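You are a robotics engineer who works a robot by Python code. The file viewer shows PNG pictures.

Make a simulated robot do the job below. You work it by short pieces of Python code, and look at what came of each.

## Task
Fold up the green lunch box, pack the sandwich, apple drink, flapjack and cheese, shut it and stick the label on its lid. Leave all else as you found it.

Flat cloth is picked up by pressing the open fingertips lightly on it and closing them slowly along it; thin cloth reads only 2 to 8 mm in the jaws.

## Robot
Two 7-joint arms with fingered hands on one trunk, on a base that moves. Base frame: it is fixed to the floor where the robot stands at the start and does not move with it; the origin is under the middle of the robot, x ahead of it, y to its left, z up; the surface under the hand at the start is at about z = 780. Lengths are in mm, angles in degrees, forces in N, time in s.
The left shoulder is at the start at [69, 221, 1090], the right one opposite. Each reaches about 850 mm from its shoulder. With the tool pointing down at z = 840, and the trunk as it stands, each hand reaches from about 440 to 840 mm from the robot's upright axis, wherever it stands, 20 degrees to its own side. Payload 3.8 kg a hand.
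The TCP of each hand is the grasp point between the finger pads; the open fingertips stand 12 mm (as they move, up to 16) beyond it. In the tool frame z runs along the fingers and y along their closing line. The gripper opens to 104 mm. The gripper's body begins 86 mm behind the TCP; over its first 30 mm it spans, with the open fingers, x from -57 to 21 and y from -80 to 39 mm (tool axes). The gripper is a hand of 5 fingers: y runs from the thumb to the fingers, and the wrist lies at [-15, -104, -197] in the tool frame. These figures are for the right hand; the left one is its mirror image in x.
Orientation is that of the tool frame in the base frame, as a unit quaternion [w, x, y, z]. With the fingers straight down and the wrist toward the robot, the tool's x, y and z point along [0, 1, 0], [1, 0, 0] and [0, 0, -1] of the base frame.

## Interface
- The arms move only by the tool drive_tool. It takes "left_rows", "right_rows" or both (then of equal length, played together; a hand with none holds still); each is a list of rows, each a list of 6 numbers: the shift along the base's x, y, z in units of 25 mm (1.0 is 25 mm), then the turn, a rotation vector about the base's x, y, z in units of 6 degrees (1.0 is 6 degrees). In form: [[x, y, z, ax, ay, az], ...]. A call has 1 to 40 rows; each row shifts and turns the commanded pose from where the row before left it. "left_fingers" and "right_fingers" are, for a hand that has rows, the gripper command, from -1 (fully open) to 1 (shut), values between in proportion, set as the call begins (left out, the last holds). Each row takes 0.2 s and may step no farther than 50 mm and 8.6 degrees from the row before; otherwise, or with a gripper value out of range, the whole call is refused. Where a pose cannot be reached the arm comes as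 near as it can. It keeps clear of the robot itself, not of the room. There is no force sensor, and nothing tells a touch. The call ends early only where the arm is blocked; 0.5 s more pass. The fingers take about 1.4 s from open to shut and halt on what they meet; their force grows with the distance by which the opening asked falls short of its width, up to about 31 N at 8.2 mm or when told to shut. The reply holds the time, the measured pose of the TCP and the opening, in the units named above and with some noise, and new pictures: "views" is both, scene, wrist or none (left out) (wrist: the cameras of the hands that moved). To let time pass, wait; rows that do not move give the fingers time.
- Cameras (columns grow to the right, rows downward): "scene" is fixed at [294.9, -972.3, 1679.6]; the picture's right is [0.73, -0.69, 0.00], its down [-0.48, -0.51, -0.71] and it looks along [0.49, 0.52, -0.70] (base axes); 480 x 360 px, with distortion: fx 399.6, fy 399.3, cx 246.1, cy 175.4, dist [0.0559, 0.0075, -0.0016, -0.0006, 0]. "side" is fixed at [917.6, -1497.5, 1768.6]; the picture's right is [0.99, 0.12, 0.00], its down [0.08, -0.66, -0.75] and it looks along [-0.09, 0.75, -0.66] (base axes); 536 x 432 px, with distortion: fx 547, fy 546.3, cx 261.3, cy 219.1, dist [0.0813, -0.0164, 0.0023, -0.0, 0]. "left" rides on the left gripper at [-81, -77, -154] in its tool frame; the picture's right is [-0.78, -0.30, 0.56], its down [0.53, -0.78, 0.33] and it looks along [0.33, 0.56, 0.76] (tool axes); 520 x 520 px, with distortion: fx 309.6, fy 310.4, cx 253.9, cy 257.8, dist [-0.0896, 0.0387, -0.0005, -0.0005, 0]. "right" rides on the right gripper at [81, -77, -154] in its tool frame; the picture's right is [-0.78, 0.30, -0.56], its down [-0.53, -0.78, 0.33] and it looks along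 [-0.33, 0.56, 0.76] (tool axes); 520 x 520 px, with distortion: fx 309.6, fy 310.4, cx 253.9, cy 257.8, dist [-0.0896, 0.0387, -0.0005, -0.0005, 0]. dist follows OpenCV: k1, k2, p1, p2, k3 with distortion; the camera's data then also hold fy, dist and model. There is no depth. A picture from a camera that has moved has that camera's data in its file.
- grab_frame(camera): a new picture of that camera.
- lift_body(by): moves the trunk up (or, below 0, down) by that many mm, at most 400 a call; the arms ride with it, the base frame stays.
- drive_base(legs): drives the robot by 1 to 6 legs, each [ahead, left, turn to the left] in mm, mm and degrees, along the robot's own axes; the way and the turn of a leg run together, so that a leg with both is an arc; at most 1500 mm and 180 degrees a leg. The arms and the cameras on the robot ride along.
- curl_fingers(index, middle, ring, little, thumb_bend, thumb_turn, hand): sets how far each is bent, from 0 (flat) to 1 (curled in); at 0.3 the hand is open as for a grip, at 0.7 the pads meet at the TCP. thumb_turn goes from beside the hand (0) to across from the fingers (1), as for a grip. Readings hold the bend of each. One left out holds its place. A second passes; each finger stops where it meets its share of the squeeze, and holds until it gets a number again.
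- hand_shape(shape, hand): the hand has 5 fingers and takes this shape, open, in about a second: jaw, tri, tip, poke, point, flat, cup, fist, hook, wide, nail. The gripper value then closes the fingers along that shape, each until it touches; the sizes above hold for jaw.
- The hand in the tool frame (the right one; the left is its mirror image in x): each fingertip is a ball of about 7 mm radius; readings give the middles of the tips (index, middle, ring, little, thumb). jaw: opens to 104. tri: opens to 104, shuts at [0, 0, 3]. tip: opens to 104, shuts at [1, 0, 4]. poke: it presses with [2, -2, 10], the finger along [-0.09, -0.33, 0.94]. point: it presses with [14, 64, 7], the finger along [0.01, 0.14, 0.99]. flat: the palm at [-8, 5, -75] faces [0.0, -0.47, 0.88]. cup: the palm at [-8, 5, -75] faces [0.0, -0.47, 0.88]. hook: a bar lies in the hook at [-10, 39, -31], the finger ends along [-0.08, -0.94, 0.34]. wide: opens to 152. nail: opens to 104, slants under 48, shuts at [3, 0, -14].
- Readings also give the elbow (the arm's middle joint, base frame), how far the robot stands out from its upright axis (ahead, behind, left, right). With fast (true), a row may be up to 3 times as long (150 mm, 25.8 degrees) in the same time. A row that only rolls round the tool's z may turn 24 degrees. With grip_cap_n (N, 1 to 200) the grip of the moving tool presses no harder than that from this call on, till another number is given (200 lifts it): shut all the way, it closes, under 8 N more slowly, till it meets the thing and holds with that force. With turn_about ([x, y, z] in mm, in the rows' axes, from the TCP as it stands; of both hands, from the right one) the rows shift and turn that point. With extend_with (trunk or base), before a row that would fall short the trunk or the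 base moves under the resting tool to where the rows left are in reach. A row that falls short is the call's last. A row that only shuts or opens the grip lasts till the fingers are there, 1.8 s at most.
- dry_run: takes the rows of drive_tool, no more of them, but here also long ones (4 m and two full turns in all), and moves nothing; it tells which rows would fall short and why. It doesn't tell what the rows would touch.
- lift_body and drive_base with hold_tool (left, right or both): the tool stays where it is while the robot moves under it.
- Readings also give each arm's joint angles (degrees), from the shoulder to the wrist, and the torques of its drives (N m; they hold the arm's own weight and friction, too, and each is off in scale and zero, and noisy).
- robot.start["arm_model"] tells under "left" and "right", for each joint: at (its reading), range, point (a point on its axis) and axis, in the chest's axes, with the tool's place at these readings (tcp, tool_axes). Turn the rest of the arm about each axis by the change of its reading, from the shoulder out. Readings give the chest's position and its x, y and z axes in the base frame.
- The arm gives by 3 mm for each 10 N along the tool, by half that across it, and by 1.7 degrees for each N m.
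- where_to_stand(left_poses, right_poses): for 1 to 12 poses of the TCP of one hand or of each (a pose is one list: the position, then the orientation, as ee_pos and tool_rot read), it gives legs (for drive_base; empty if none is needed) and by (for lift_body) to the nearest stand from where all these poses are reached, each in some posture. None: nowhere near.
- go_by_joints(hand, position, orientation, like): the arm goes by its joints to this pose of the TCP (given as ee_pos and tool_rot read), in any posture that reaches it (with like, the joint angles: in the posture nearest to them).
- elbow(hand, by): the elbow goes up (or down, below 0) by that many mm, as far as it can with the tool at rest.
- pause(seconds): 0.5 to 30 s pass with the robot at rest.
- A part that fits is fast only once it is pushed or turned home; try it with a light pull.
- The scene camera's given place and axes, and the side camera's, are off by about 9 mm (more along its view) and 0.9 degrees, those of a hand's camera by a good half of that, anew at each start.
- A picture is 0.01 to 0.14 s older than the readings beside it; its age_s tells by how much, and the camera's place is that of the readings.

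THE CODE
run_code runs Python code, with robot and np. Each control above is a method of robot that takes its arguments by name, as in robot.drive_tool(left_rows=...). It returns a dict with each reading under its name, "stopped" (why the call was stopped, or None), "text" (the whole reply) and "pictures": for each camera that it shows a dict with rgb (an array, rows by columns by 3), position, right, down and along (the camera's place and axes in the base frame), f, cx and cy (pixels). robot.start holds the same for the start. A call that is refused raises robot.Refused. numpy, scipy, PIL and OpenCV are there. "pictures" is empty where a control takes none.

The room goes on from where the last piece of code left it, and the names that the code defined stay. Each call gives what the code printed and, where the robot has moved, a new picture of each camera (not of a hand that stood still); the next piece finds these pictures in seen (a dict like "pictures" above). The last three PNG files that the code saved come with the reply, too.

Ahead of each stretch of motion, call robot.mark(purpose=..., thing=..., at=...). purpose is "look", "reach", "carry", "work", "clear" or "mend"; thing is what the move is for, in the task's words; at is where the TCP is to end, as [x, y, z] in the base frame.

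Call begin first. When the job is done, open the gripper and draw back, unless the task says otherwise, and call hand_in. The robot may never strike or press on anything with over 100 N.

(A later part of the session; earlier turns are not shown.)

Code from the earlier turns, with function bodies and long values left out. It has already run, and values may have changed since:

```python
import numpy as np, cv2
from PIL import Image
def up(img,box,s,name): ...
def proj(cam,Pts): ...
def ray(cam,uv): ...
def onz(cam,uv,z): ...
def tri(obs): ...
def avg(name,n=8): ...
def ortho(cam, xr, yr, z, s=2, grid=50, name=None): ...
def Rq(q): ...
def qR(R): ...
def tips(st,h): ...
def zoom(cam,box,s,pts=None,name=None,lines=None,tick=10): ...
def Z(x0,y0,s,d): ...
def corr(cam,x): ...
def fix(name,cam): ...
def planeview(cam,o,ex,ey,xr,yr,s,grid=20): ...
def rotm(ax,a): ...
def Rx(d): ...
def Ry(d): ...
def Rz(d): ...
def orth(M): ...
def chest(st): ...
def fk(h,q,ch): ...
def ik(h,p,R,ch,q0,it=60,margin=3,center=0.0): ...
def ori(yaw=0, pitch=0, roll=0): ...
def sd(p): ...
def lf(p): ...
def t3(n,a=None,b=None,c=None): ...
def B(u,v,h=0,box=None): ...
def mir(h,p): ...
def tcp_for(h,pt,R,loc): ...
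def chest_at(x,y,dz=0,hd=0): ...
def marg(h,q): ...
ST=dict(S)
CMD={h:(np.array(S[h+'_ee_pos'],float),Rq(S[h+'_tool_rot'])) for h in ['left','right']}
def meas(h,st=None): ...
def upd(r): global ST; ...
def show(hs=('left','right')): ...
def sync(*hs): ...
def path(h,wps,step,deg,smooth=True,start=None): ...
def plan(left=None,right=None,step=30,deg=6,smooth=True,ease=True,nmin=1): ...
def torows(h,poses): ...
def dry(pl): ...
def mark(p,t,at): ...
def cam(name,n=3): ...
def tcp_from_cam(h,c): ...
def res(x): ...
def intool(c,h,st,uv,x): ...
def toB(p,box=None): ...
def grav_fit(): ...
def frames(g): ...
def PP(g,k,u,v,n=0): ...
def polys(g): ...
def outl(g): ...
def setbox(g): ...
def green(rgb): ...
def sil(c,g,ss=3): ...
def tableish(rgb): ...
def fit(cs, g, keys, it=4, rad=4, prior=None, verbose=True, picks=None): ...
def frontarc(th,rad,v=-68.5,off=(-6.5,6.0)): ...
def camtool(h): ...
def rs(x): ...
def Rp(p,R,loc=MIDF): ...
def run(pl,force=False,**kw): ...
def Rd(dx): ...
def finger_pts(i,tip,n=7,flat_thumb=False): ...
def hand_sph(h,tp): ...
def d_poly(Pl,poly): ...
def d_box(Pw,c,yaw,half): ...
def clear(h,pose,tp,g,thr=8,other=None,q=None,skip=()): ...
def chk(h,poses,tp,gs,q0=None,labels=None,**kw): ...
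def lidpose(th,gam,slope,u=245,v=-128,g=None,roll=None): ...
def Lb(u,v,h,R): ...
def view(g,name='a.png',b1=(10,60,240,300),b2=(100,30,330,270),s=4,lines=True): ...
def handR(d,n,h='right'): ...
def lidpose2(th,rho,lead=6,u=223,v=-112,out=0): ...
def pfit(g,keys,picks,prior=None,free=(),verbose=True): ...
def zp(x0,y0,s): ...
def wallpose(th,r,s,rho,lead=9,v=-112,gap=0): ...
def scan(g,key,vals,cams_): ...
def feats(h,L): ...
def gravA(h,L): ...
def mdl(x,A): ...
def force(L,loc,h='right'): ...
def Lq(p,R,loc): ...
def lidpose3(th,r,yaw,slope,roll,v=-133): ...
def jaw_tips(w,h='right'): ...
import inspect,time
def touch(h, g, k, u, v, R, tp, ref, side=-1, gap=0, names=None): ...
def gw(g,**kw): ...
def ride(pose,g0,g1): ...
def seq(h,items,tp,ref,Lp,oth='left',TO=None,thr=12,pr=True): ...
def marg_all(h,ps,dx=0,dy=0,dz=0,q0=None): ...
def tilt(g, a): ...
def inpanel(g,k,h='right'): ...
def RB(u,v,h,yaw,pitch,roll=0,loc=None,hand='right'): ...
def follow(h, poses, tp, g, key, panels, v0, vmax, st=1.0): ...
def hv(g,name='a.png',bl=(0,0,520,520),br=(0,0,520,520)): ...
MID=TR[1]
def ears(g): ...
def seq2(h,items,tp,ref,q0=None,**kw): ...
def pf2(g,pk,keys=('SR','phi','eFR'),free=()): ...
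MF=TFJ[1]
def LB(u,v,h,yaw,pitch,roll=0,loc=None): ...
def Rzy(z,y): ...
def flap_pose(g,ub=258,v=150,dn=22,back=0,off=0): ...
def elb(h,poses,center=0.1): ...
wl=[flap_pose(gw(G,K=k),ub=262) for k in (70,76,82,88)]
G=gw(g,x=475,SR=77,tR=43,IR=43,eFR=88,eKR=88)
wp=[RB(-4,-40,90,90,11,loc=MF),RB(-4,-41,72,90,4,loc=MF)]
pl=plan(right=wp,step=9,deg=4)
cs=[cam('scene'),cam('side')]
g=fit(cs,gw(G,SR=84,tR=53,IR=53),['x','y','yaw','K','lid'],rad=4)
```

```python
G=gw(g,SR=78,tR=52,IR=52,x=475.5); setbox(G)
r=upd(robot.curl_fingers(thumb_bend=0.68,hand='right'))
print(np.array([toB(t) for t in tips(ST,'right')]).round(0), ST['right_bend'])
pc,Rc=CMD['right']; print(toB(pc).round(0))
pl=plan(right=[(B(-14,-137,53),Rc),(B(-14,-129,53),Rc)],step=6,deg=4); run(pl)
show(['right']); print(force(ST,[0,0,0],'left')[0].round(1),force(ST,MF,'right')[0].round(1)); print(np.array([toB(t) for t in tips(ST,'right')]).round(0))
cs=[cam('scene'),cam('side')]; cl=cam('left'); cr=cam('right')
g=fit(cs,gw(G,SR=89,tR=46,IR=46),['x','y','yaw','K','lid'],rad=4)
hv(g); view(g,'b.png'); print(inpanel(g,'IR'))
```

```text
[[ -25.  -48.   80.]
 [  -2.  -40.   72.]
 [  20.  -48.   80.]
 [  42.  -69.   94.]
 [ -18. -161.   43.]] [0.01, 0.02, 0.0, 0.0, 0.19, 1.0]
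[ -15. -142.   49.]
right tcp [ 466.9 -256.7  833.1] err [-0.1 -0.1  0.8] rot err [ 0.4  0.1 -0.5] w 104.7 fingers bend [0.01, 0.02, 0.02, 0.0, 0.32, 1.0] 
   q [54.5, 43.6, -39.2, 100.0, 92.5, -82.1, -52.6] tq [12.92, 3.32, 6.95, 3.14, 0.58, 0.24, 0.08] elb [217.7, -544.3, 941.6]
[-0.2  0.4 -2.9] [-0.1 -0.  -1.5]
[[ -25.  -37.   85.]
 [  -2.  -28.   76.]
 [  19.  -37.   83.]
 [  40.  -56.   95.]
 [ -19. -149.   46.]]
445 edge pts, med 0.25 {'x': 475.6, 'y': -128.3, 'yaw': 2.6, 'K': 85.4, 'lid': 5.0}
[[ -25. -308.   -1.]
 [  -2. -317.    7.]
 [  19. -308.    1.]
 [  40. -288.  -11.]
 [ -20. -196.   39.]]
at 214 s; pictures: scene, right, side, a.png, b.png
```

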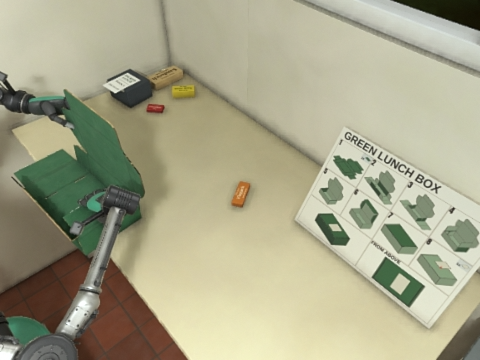

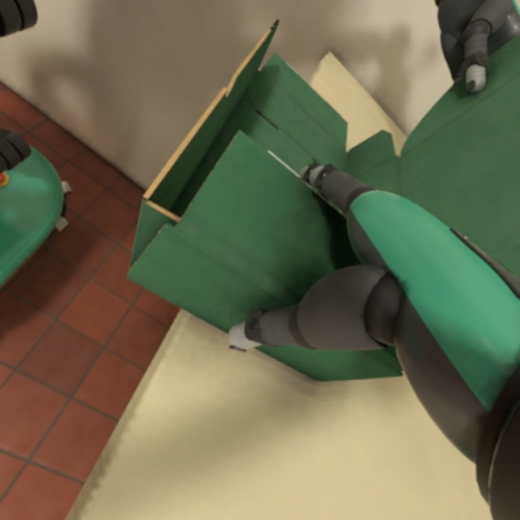

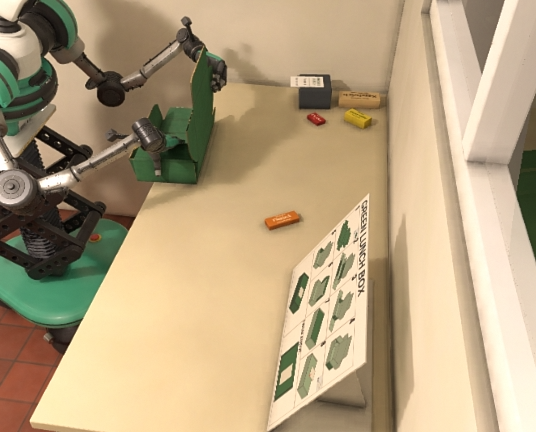

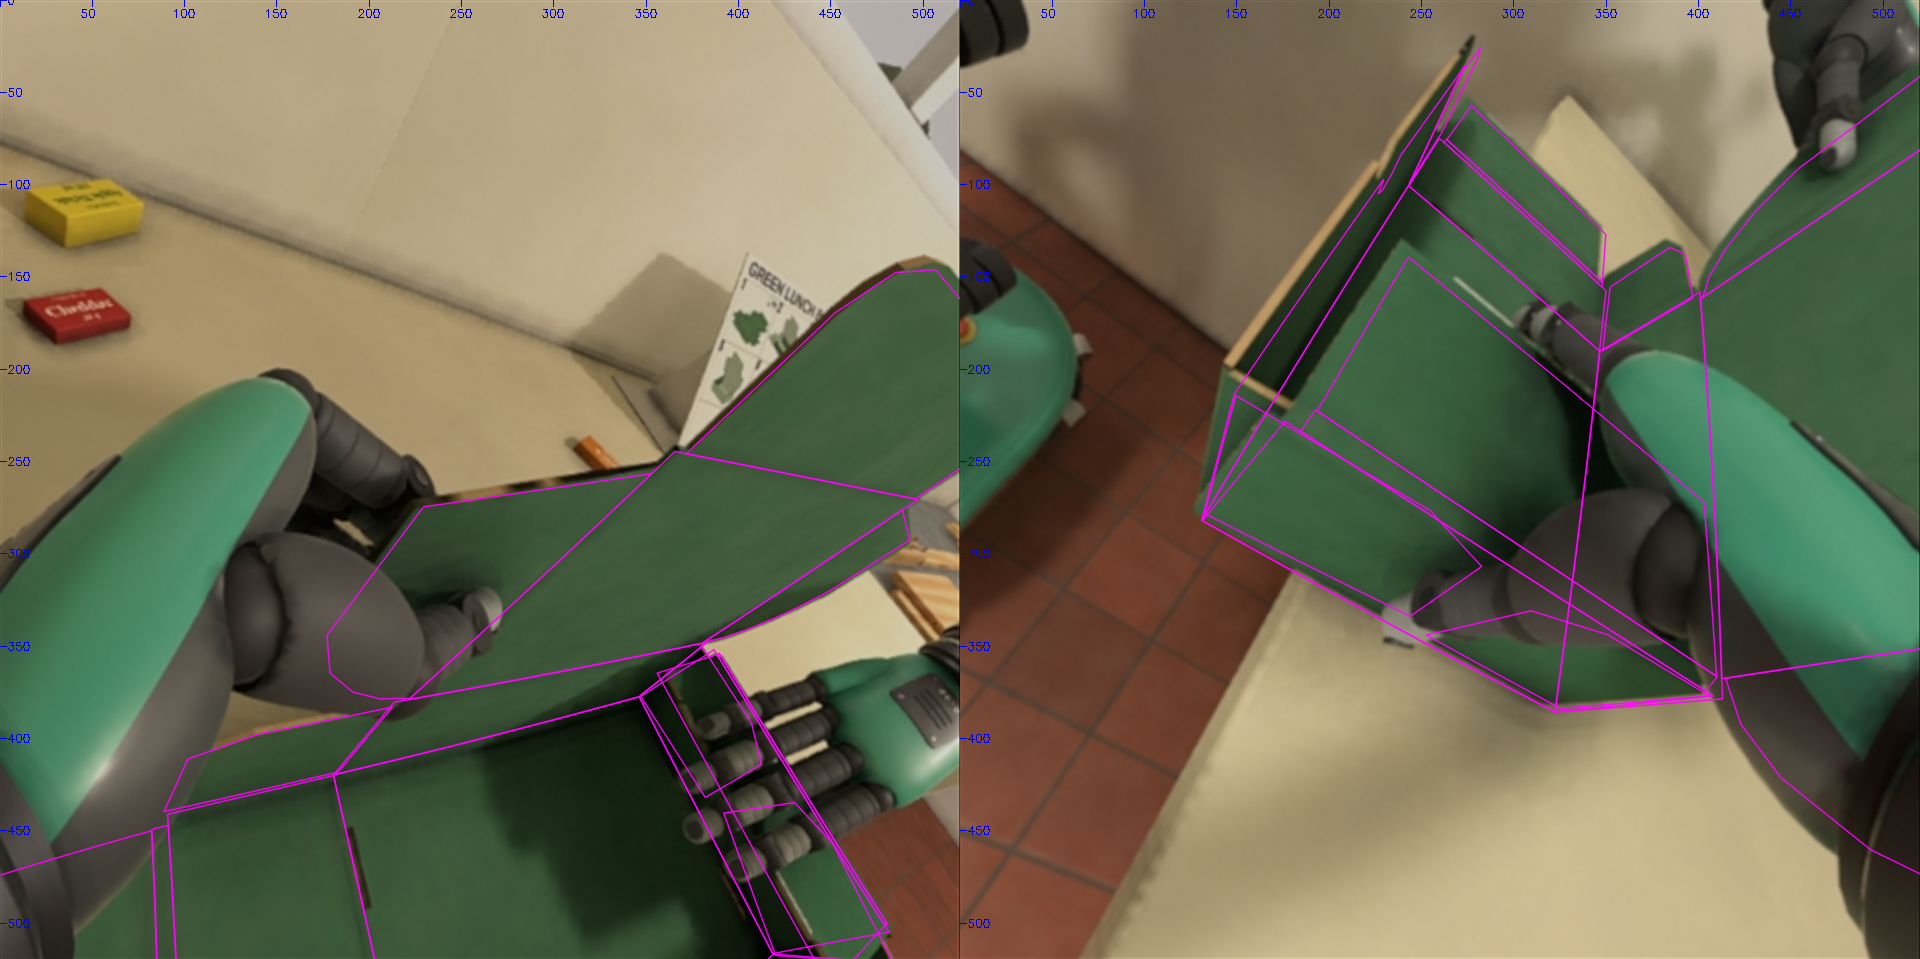

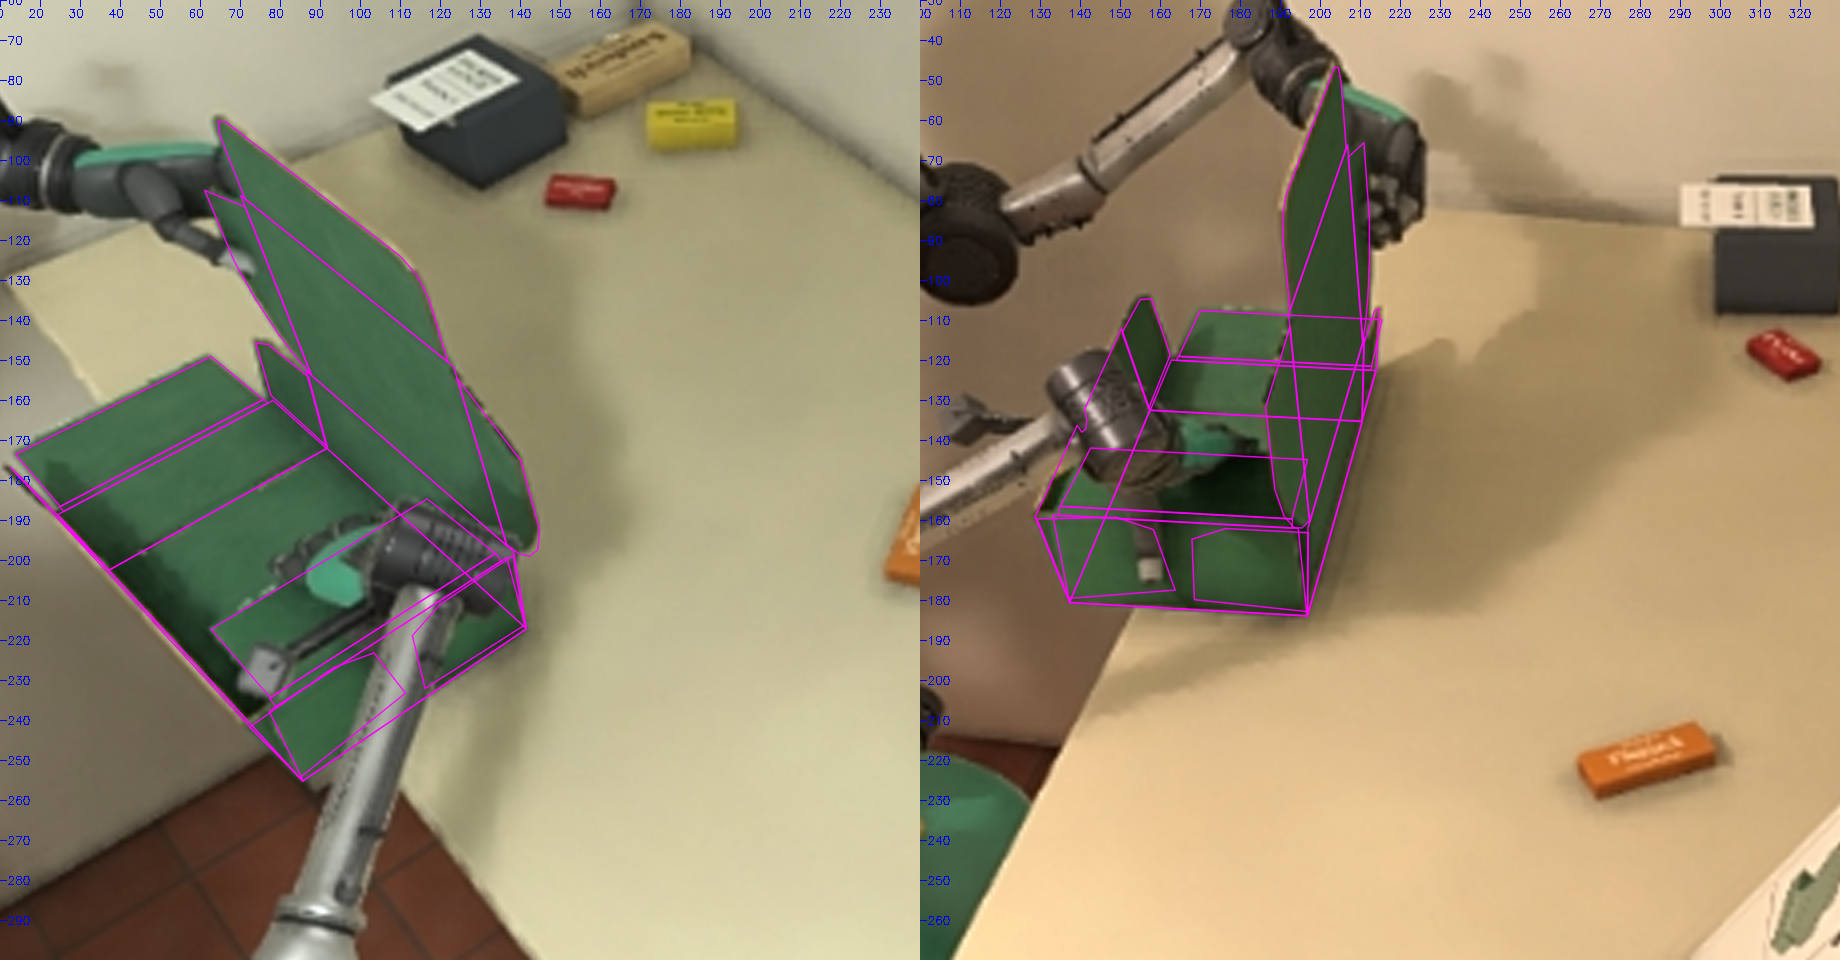

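```python
zoom(cr,(110,100,330,380),4,name='a.png',tick=20)
pk=[(cr,'IR',(-80.2,-293,-1.2),(240,130)),(cr,'SR',(-87.5,-209.5,-1.2),(160,231)),(cr,'SR',(-87.5,-130.6,-1.2),(128,277)),(cr,'F',(-164.3,-130.6,-1.2),(143,197)),(cr,'eFL',(-145.2,211.5,-1.2),(277,19)),(cr,'IL',(-80.2,293,1.2),(277,54)),(cr,'eKL',(145.8,211.5,1.2),(386,130)),(cr,'SR',(87.5,-130.6,-1.2),(318,381))]
g2=pf2(g,pk,keys=('SR','phi','F'),free=(cr,))
print(r['text'])
```

```text
{'SR': np.float64(82.6), 'phi': np.float64(94.7), 'F': np.float64(79.7)} [1.5 5.7 0.7] [0.8 1.5 1.6 1.3 4.3 1.2 2.3 1.4]
clock: 211.7
left_ee_pos: [562.0, 26.5, 954.5]
left_tool_rot: [0.408, 0.589, 0.583, -0.383]
left_width: 3.2
left_shape: jaw
left_bend: [0.7, 0.7, 0.69, 0.71, 0.68, 1.0]
left_fingertips: [[-6.5, 6.0, 3.7], [11.0, 6.0, 3.3], [26.4, 10.4, 0.5], [44.1, 4.6, -12.2], [-0.7, -6.8, 1.7]]
left_joint angles: [33.4, 13.9, 11.5, 103.3, 68.5, -76.9, 29.9]
left_joint torques: [11.91, 3.0, 1.01, 5.33, 0.69, 0.53, -0.13]
left_elbow: [178.1, 161.7, 835.1]
right_ee_pos: [468.1, -269.5, 829.1]
right_tool_rot: [-0.001, -0.017, 0.999, 0.04]
right_width: 102.7
right_shape: fingers
right_bend: [0.01, 0.02, 0.0, 0.0, 0.19, 1.0]
right_fingertips: [[12.4, 95.9, -22.3], [-10.8, 103.1, -14.3], [-32.4, 96.8, -22.2], [-55.2, 77.1, -38.0], [4.9, -19.6, 5.3]]
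right_joint angles: [53.5, 45.1, -38.3, 99.6, 93.7, -82.1, -54.6]
right_joint torques: [12.89, 3.46, 6.29, 2.36, 0.14, 0.04, 0.02]
right_elbow: [209.4, -551.0, 942.7]
trunk travel left (down, up): [-174.0, 282.0]
robot x, y, heading: [-16.9, -134.6, -0.0]
stands out: [632.0, 356.0, 409.0, 495.0]
chest position: [7.4, -135.1, 1099.1]
chest axes: [[0.9783, -0.0019, -0.2072], [0.0019, 1.0, -0.0001], [0.2072, -0.0002, 0.9783]]
at 214 s; pictures: a.png
```

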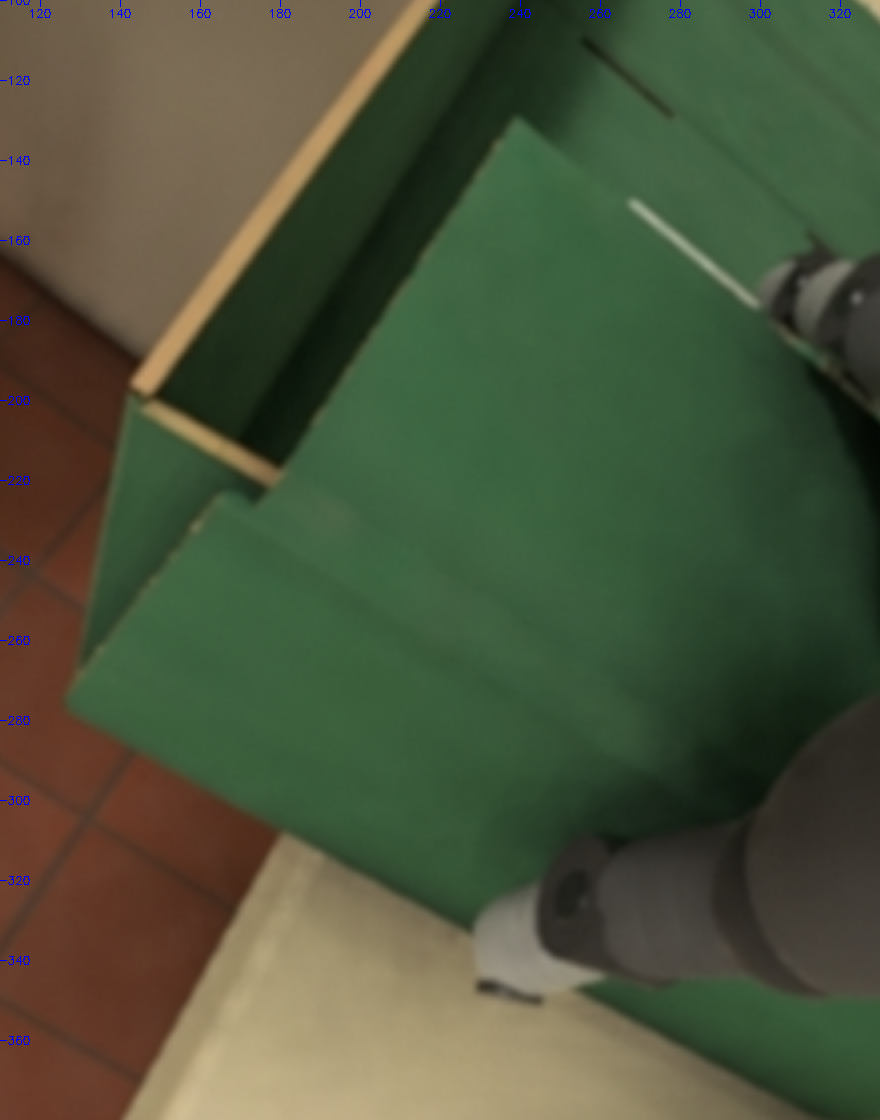

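```python
G=gw(g,SR=86,tR=46,IR=46,F=80); setbox(G)
pl=plan(right=[(CMD['right'][0]+[0,3,-7],CMD['right'][1])],step=5,deg=4); run(pl)
print(force(ST,MF,'right')[0].round(1))
r=upd(robot.curl_fingers(index=0.33,middle=0.33,ring=0.33,little=0.33,hand='right'))
show(['right']); print(force(ST,[0,0,0],'left')[0].round(1),force(ST,MID,'right')[0].round(1)); print(np.array([toB(t) for t in tips(ST,'right')]).round(0))
time.sleep(1.0)
cs=[cam('scene'),cam('side')]; cl=cam('left'); cr=cam('right')
g=fit(cs,gw(G,SR=87,tR=67,IR=67),['x','y','yaw','K','lid'],rad=4)
hv(g); view(g,'b.png'); print(inpanel(g,'IR'))
```

```text
[ 0.4  0.1 -1.4]
right tcp [ 467.  -252.2  826.8] err [0.  1.4 1.5] rot err [ 0.4  0.2 -0.4] w 82.4 fingers bend [0.28, 0.26, 0.34, 0.36, 0.37, 1.0] 
   q [54.1, 43.1, -39.7, 99.8, 91.9, -81.5, -52.9] tq [12.97, 5.17, 6.96, 2.15, -0.19, -0.65, 0.09] elb [212.9, -545.0, 937.0]
[1.4 4.5 0.8] [-1.3 -5.5 -2.1]
[[ -21.  -61.   50.]
 [  -2.  -58.   47.]
 [  14.  -70.   50.]
 [  26.  -73.   69.]
 [ -10. -158.   39.]]
463 edge pts, med 0.5 {'x': 470.1, 'y': -136.8, 'yaw': 4.4, 'K': 83.5, 'lid': 2.4}
[[ -16. -295.  -26.]
 [   2. -299.  -24.]
 [  18. -288.  -19.]
 [  30. -274.  -31.]
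 [  -9. -229.   47.]]
at 217 s; pictures: scene, right, side, a.png, b.png
```

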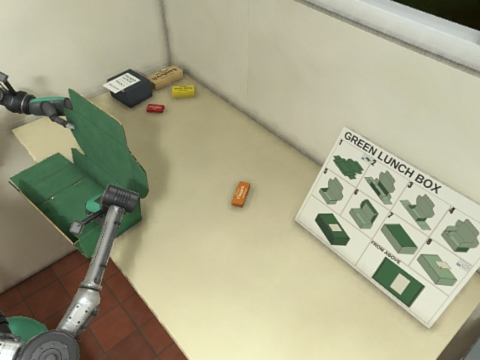

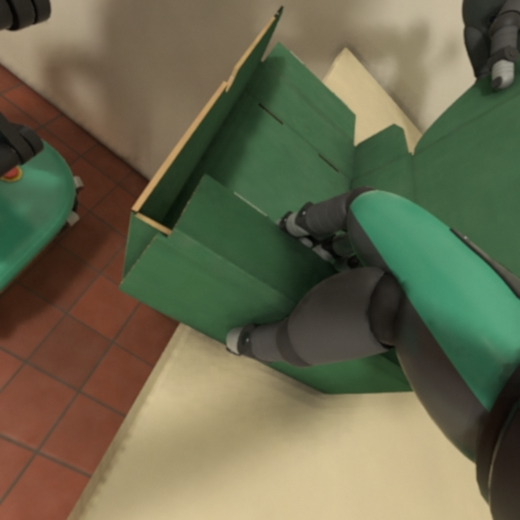

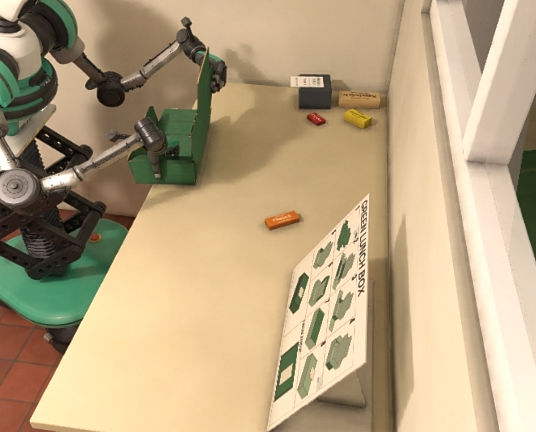

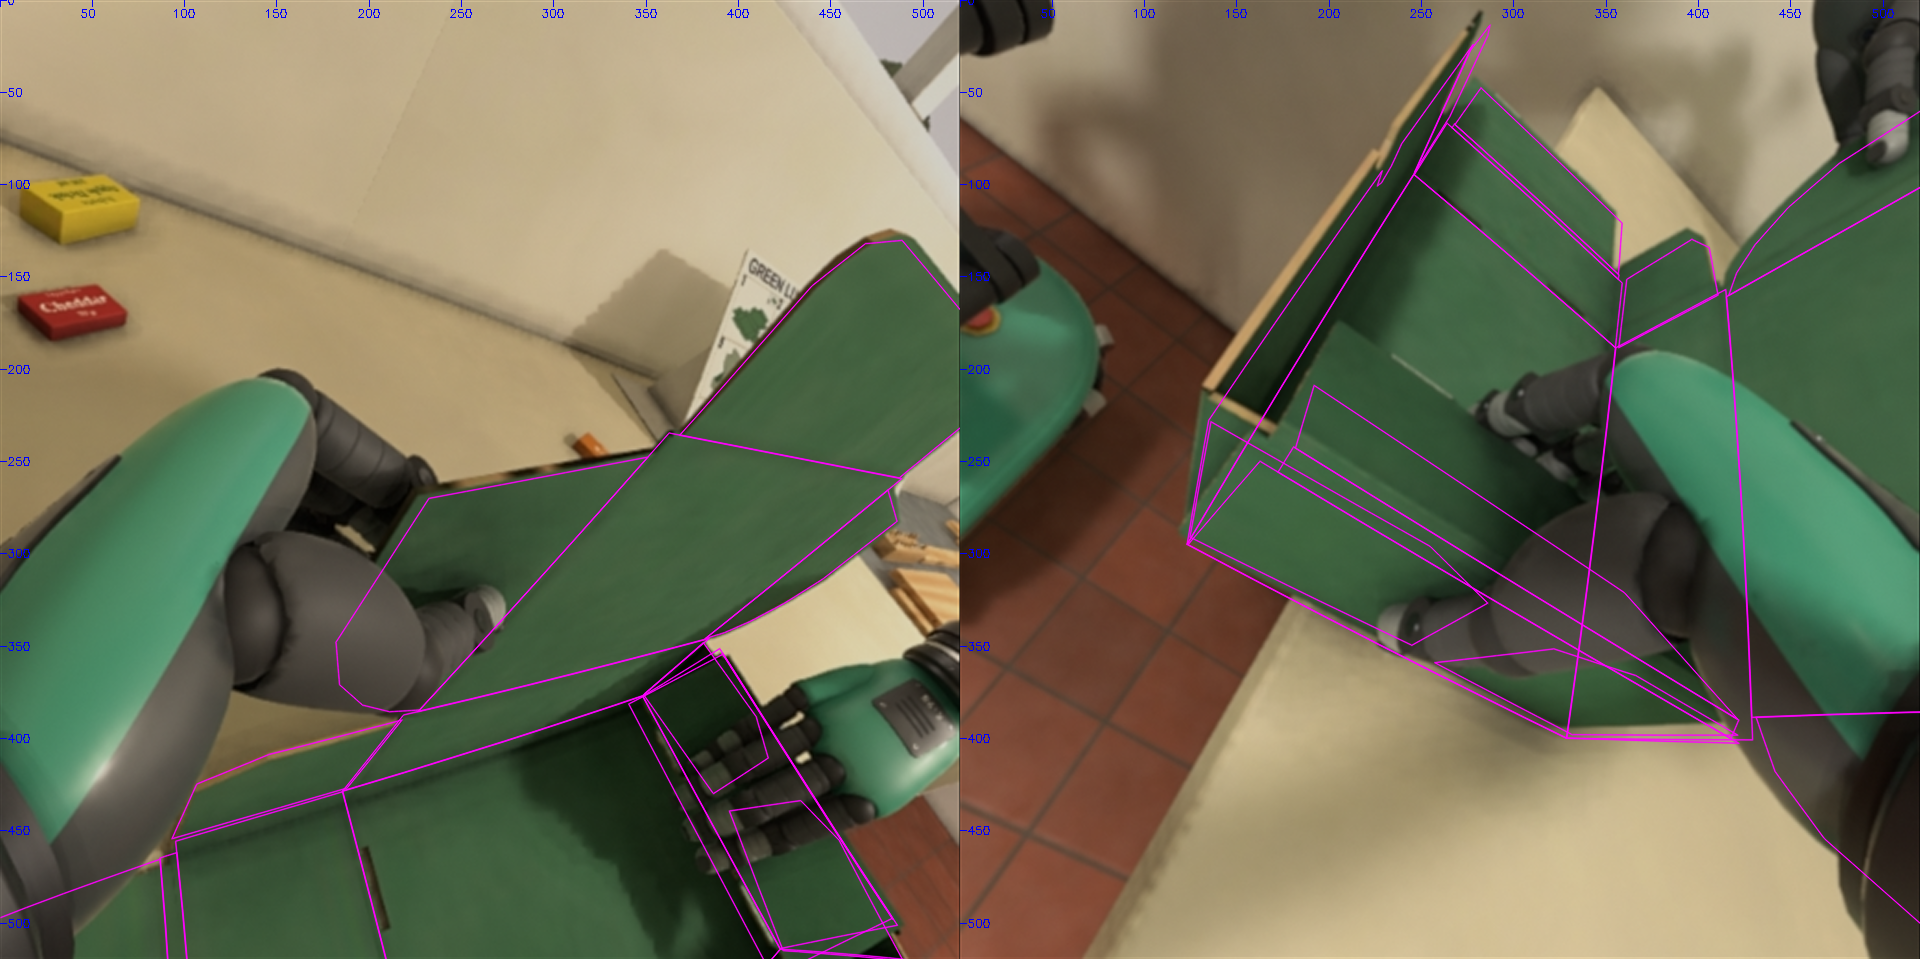

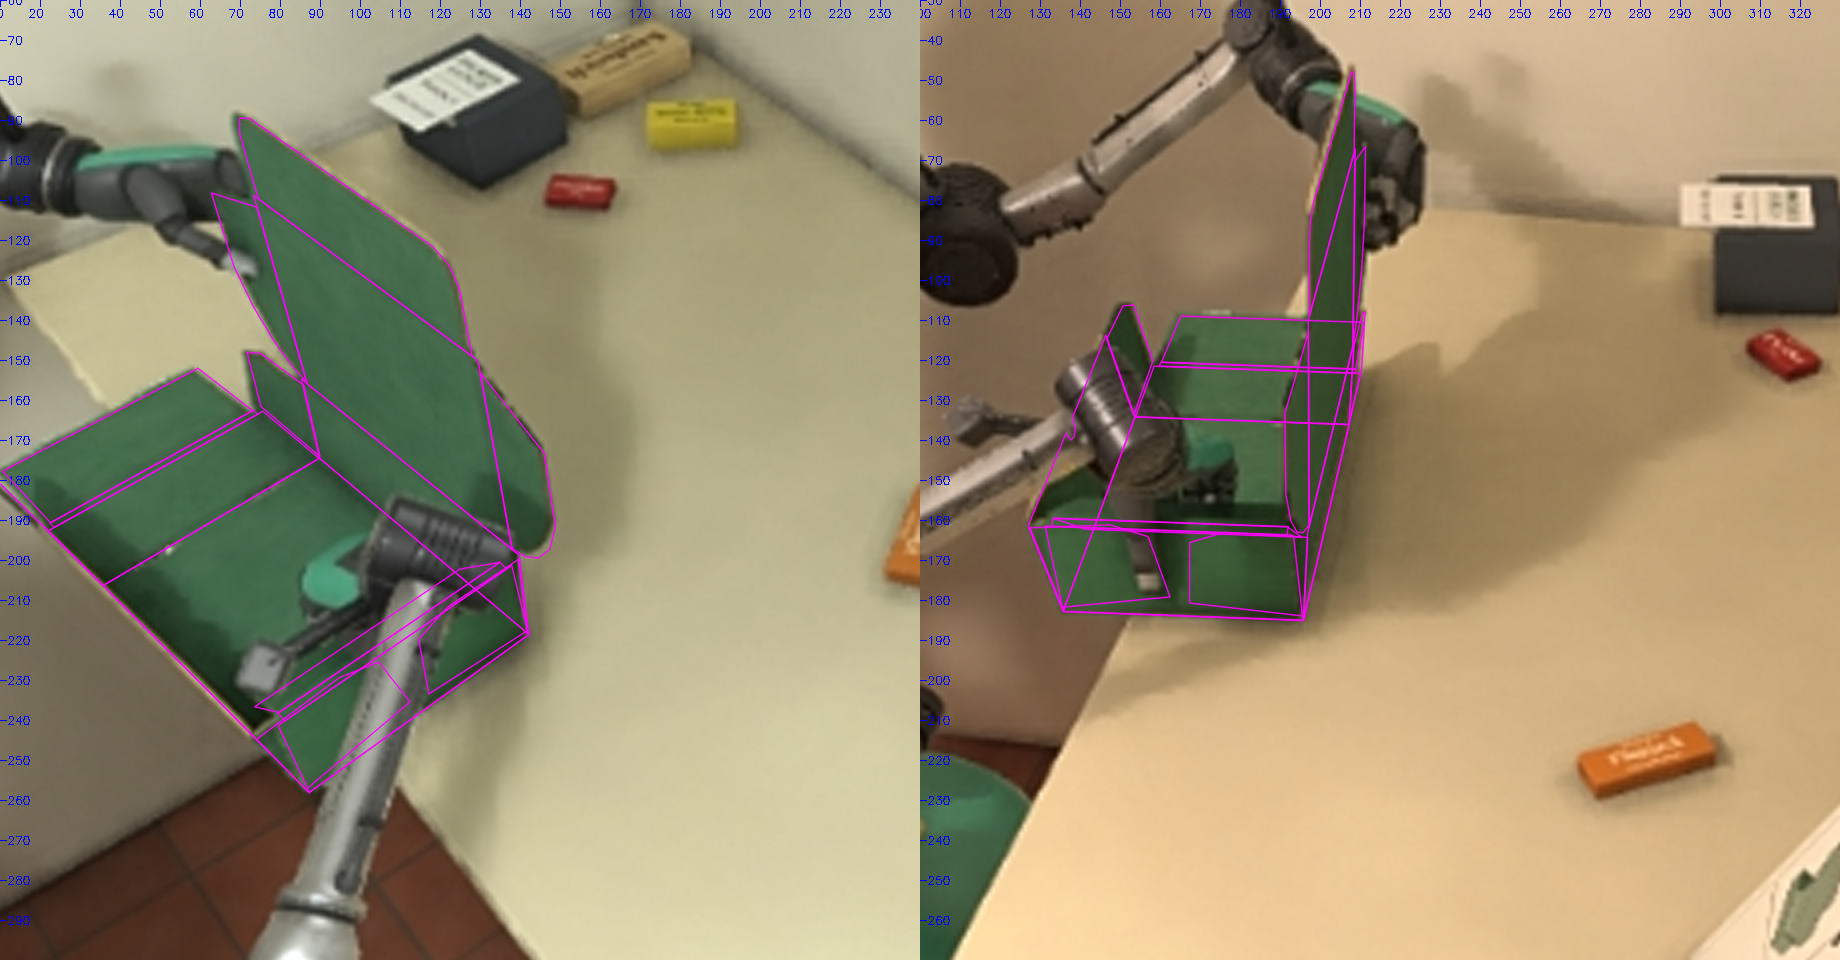

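```python
G=gw(g,SR=88,tR=61,IR=61,x=470.5); setbox(G); print(toB(CMD['right'][0]).round(0))
Rw=ori(90+G['yaw']-1,0)
pl=plan(right=[(B(-10,-118,42),ori(90+G['yaw']-1.5,2)),(B(-9,-122,34),Rw)],step=3,deg=2); print(len(pl['right']))
run(pl,right_fingers=1,grip_cap_n=200)
show(['right']); print(force(ST,[0,0,0],'left')[0].round(1),force(ST,[0,0,0],'right')[0].round(1)); print(np.array([toB(t) for t in tips(ST,'right')]).round(0))
time.sleep(1.0)
cs=[cam('scene'),cam('side')]; cl=cam('left'); cr=cam('right')
g=fit(cs,gw(G,SR=89,tR=88,IR=88),['x','y','yaw','K','lid'],rad=4)
hv(g); view(g,'b.png'); print(inpanel(g,'IR'))
```

```text
[ -12. -116.   46.]
6
right tcp [ 467.9 -257.2  820.3] err [-2.9  2.   7. ] rot err [-0.6  0.1  0.4] w 47.8 jaw bend [0.28, 0.34, 0.31, 0.36, 0.69, 0.99] 
   q [56.8, 41.8, -42.5, 98.5, 88.6, -84.5, -52.6] tq [9.37, 6.41, 4.66, -0.33, -1.36, -0.54, 0.13] elb [220.9, -534.2, 942.7]
[ 0.   3.1 -0.6] [ -0.3  -5.3 -10.3]
[[ -17.  -57.   39.]
 [  -1.  -65.   36.]
 [  17.  -61.   40.]
 [  31.  -69.   58.]
 [ -15. -138.   36.]]
497 edge pts, med 0.74 {'x': 473.7, 'y': -136.1, 'yaw': 5.1, 'K': 83.9, 'lid': 2.9}
[[ -21. -263.  -64.]
 [  -5. -265.  -56.]
 [  13. -262.  -60.]
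 [  27. -244.  -53.]
 [ -20. -260.   17.]]
at 218 s; pictures: scene, right, side, a.png, b.png
```

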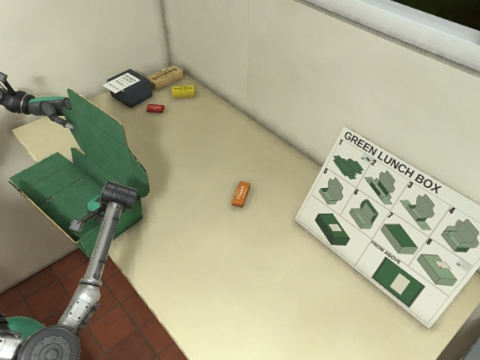

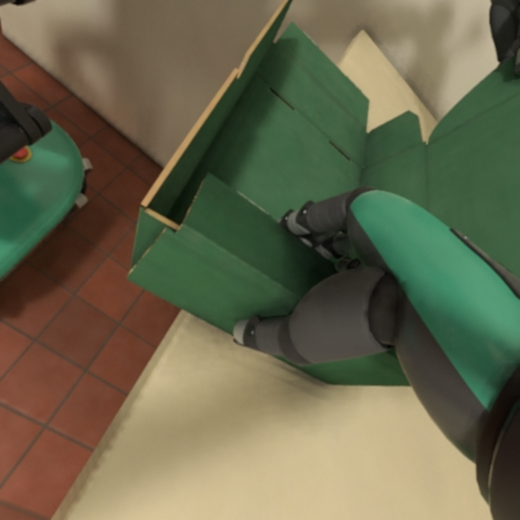

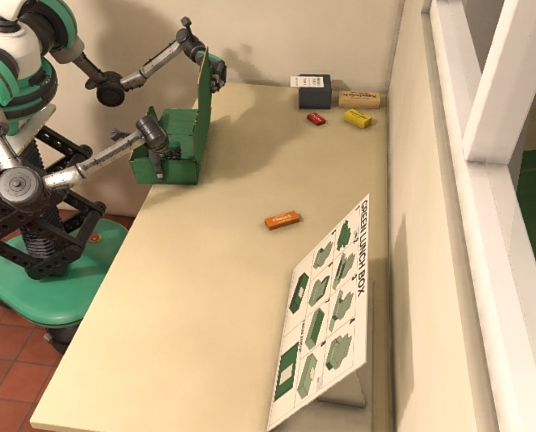

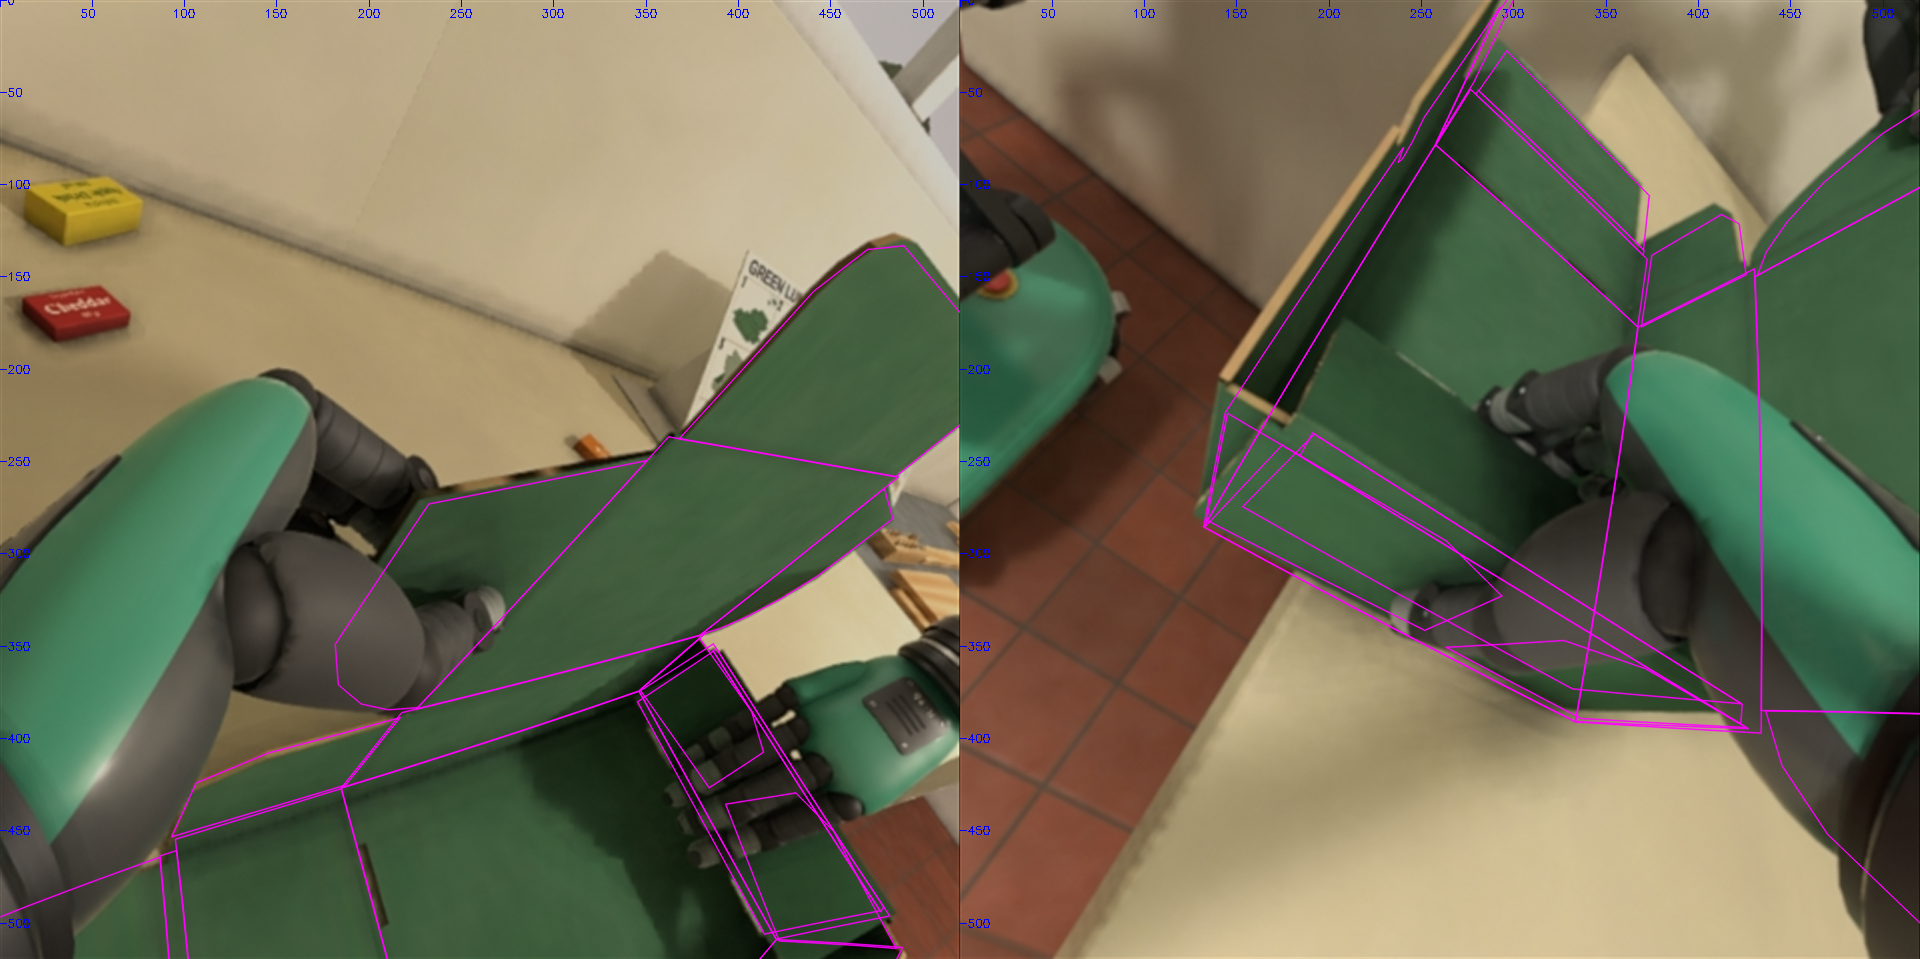

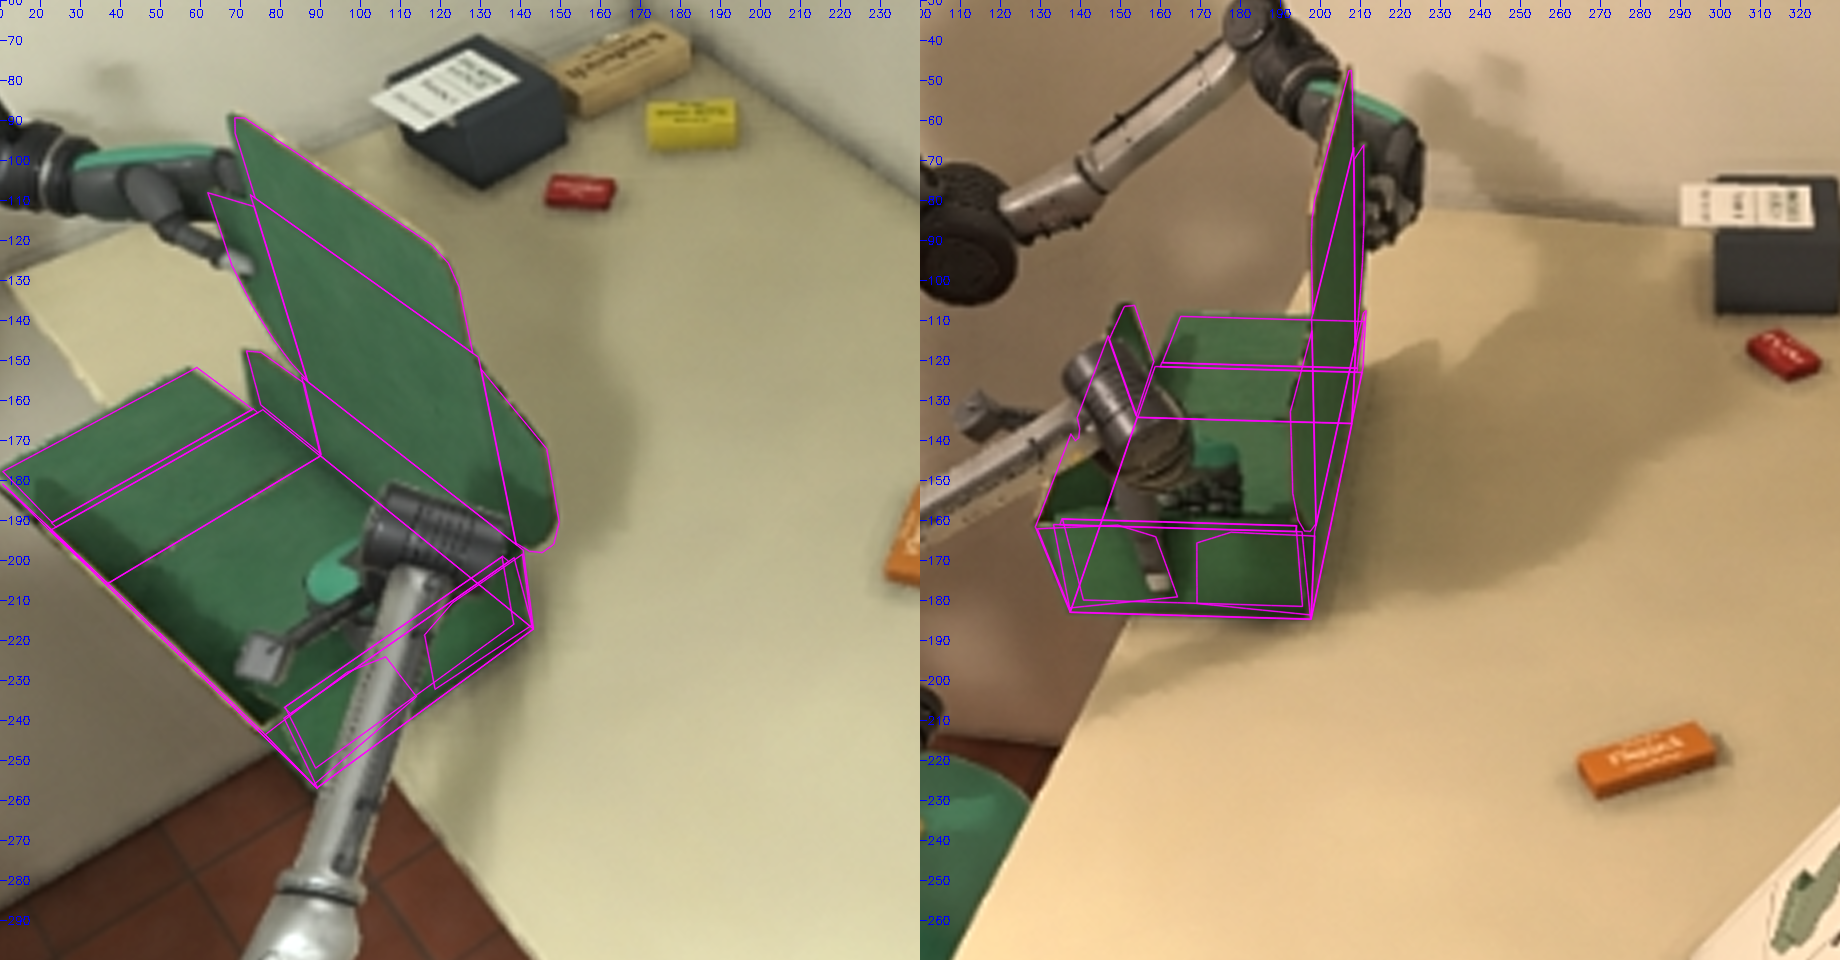

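```python
cl=cam('left',6); cr=cam('right',6)
def bright(im,gm=0.6): return (255*(im/255.)**gm).astype(np.uint8)
a=bright(zoom(cr,(110,150,350,390),4,tick=20)); b=bright(zoom(cl,(320,320,520,520),4.8,tick=20),0.45)
Image.fromarray(np.hstack([a,b[:960]])).save('a.png')
```

```text
at 218 s; pictures: a.png
```

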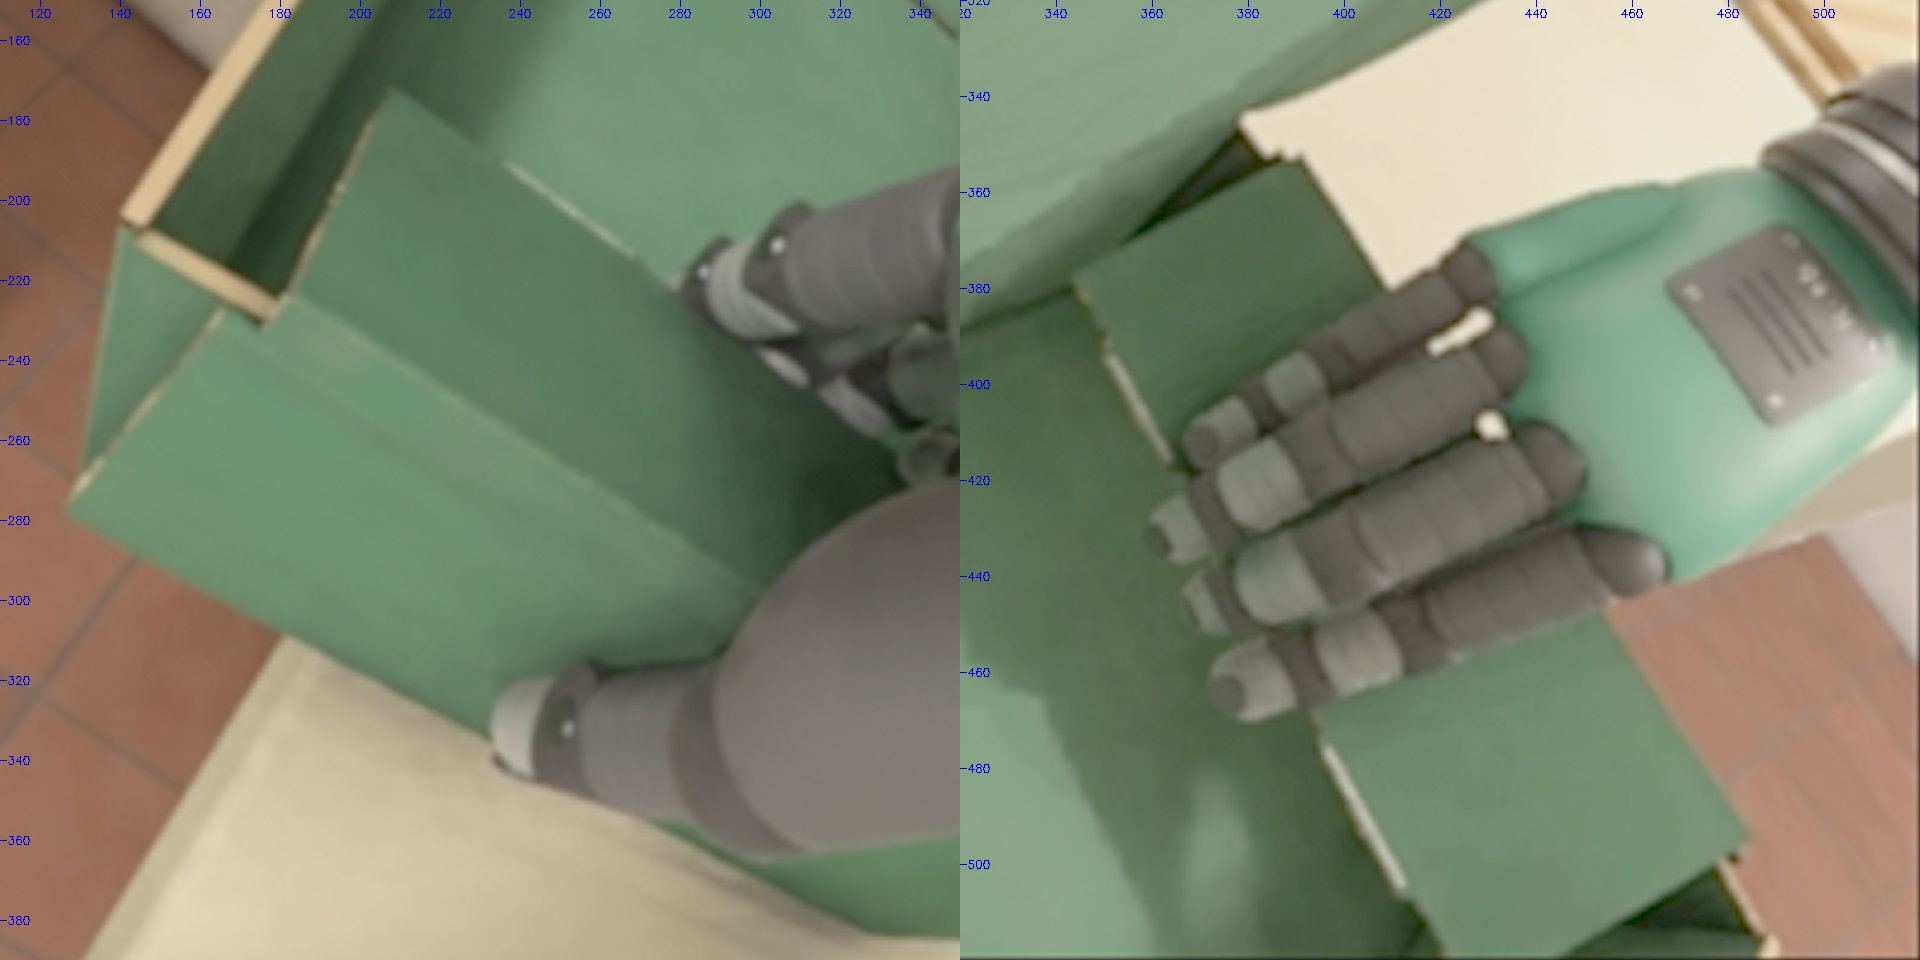

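```python
upd(robot.pause(seconds=0.5)); show(['right']); print(force(ST,[0,0,0],'left')[0].round(1),force(ST,[0,0,0],'right')[0].round(1)); print(ST['right_fingertips'])
pk=[(cr,'IR',(-80.2,-293,-1.2),(208,172)),(cr,'SR',(-87.5,-209.5,-1.2),(164,231)),(cr,'tR',(-83,-216,-1.2),(182,225)),(cr,'SR',(-87.5,-130.6,-1.2),(127,277)),(cr,'F',(-164.3,-130.6,-1.2),(140,204)),(cr,'SR',(87.5,-130.6,-1.2),(328,384)),
    (cl,'IR',(80.2,-293,-1.2),(344,376)),(cl,'IR',(82.5,-216,-1.2),(386,353.5)),(cl,'SR',(-87.5,-209.5,-1.2),(485,494)),(cl,'IR',(-30,-293,-1.2),(393.5,469))]
g2=pf2(gw(g,SR=88,tR=62,IR=62),pk,keys=('SR','tR','IR','F'),free=(cr,cl))
print(inpanel(g2,'IR'),inpanel(g2,'SR'))
```

```text
right tcp [ 468.  -257.4  820.1] err [-2.8  1.8  6.8] rot err [-0.7  0.2  0.5] w 47.8 jaw bend [0.28, 0.34, 0.3, 0.36, 0.69, 0.99] 
   q [56.8, 41.8, -42.5, 98.5, 88.7, -84.5, -52.7] tq [9.67, 6.04, 4.7, -0.28, -1.23, -0.6, 0.18] elb [220.9, -534.2, 942.7]
[-0.5  3.3 -0.8] [-0.9 -5.2 -9.6]
[[5.8, 62.3, 1.2], [-10.4, 54.9, 4.0], [-28.5, 58.7, -0.6], [-41.5, 52.1, -15.5], [2.9, -18.5, 5.6]]
{'SR': np.float64(86.7), 'tR': np.float64(39.5), 'IR': np.float64(86.2), 'F': np.float64(81.4)} [ 2.3  7.   0.2 -0.1 -0.3  0.1] [0.7 0.7 0.8 1.  1.6 1.3 0.9 4.3 1.5 0.6]
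[[ -21. -303.    0.]
 [  -5. -298.    7.]
 [  13. -298.    1.]
 [  26. -285.   -8.]
 [ -20. -237.   46.]] [[ -21. -164.   75.]
 [  -5. -161.   67.]
 [  13. -166.   71.]
 [  26. -181.   65.]
 [ -20. -165.   -6.]]
at 219 s; pictures: scene, side
```

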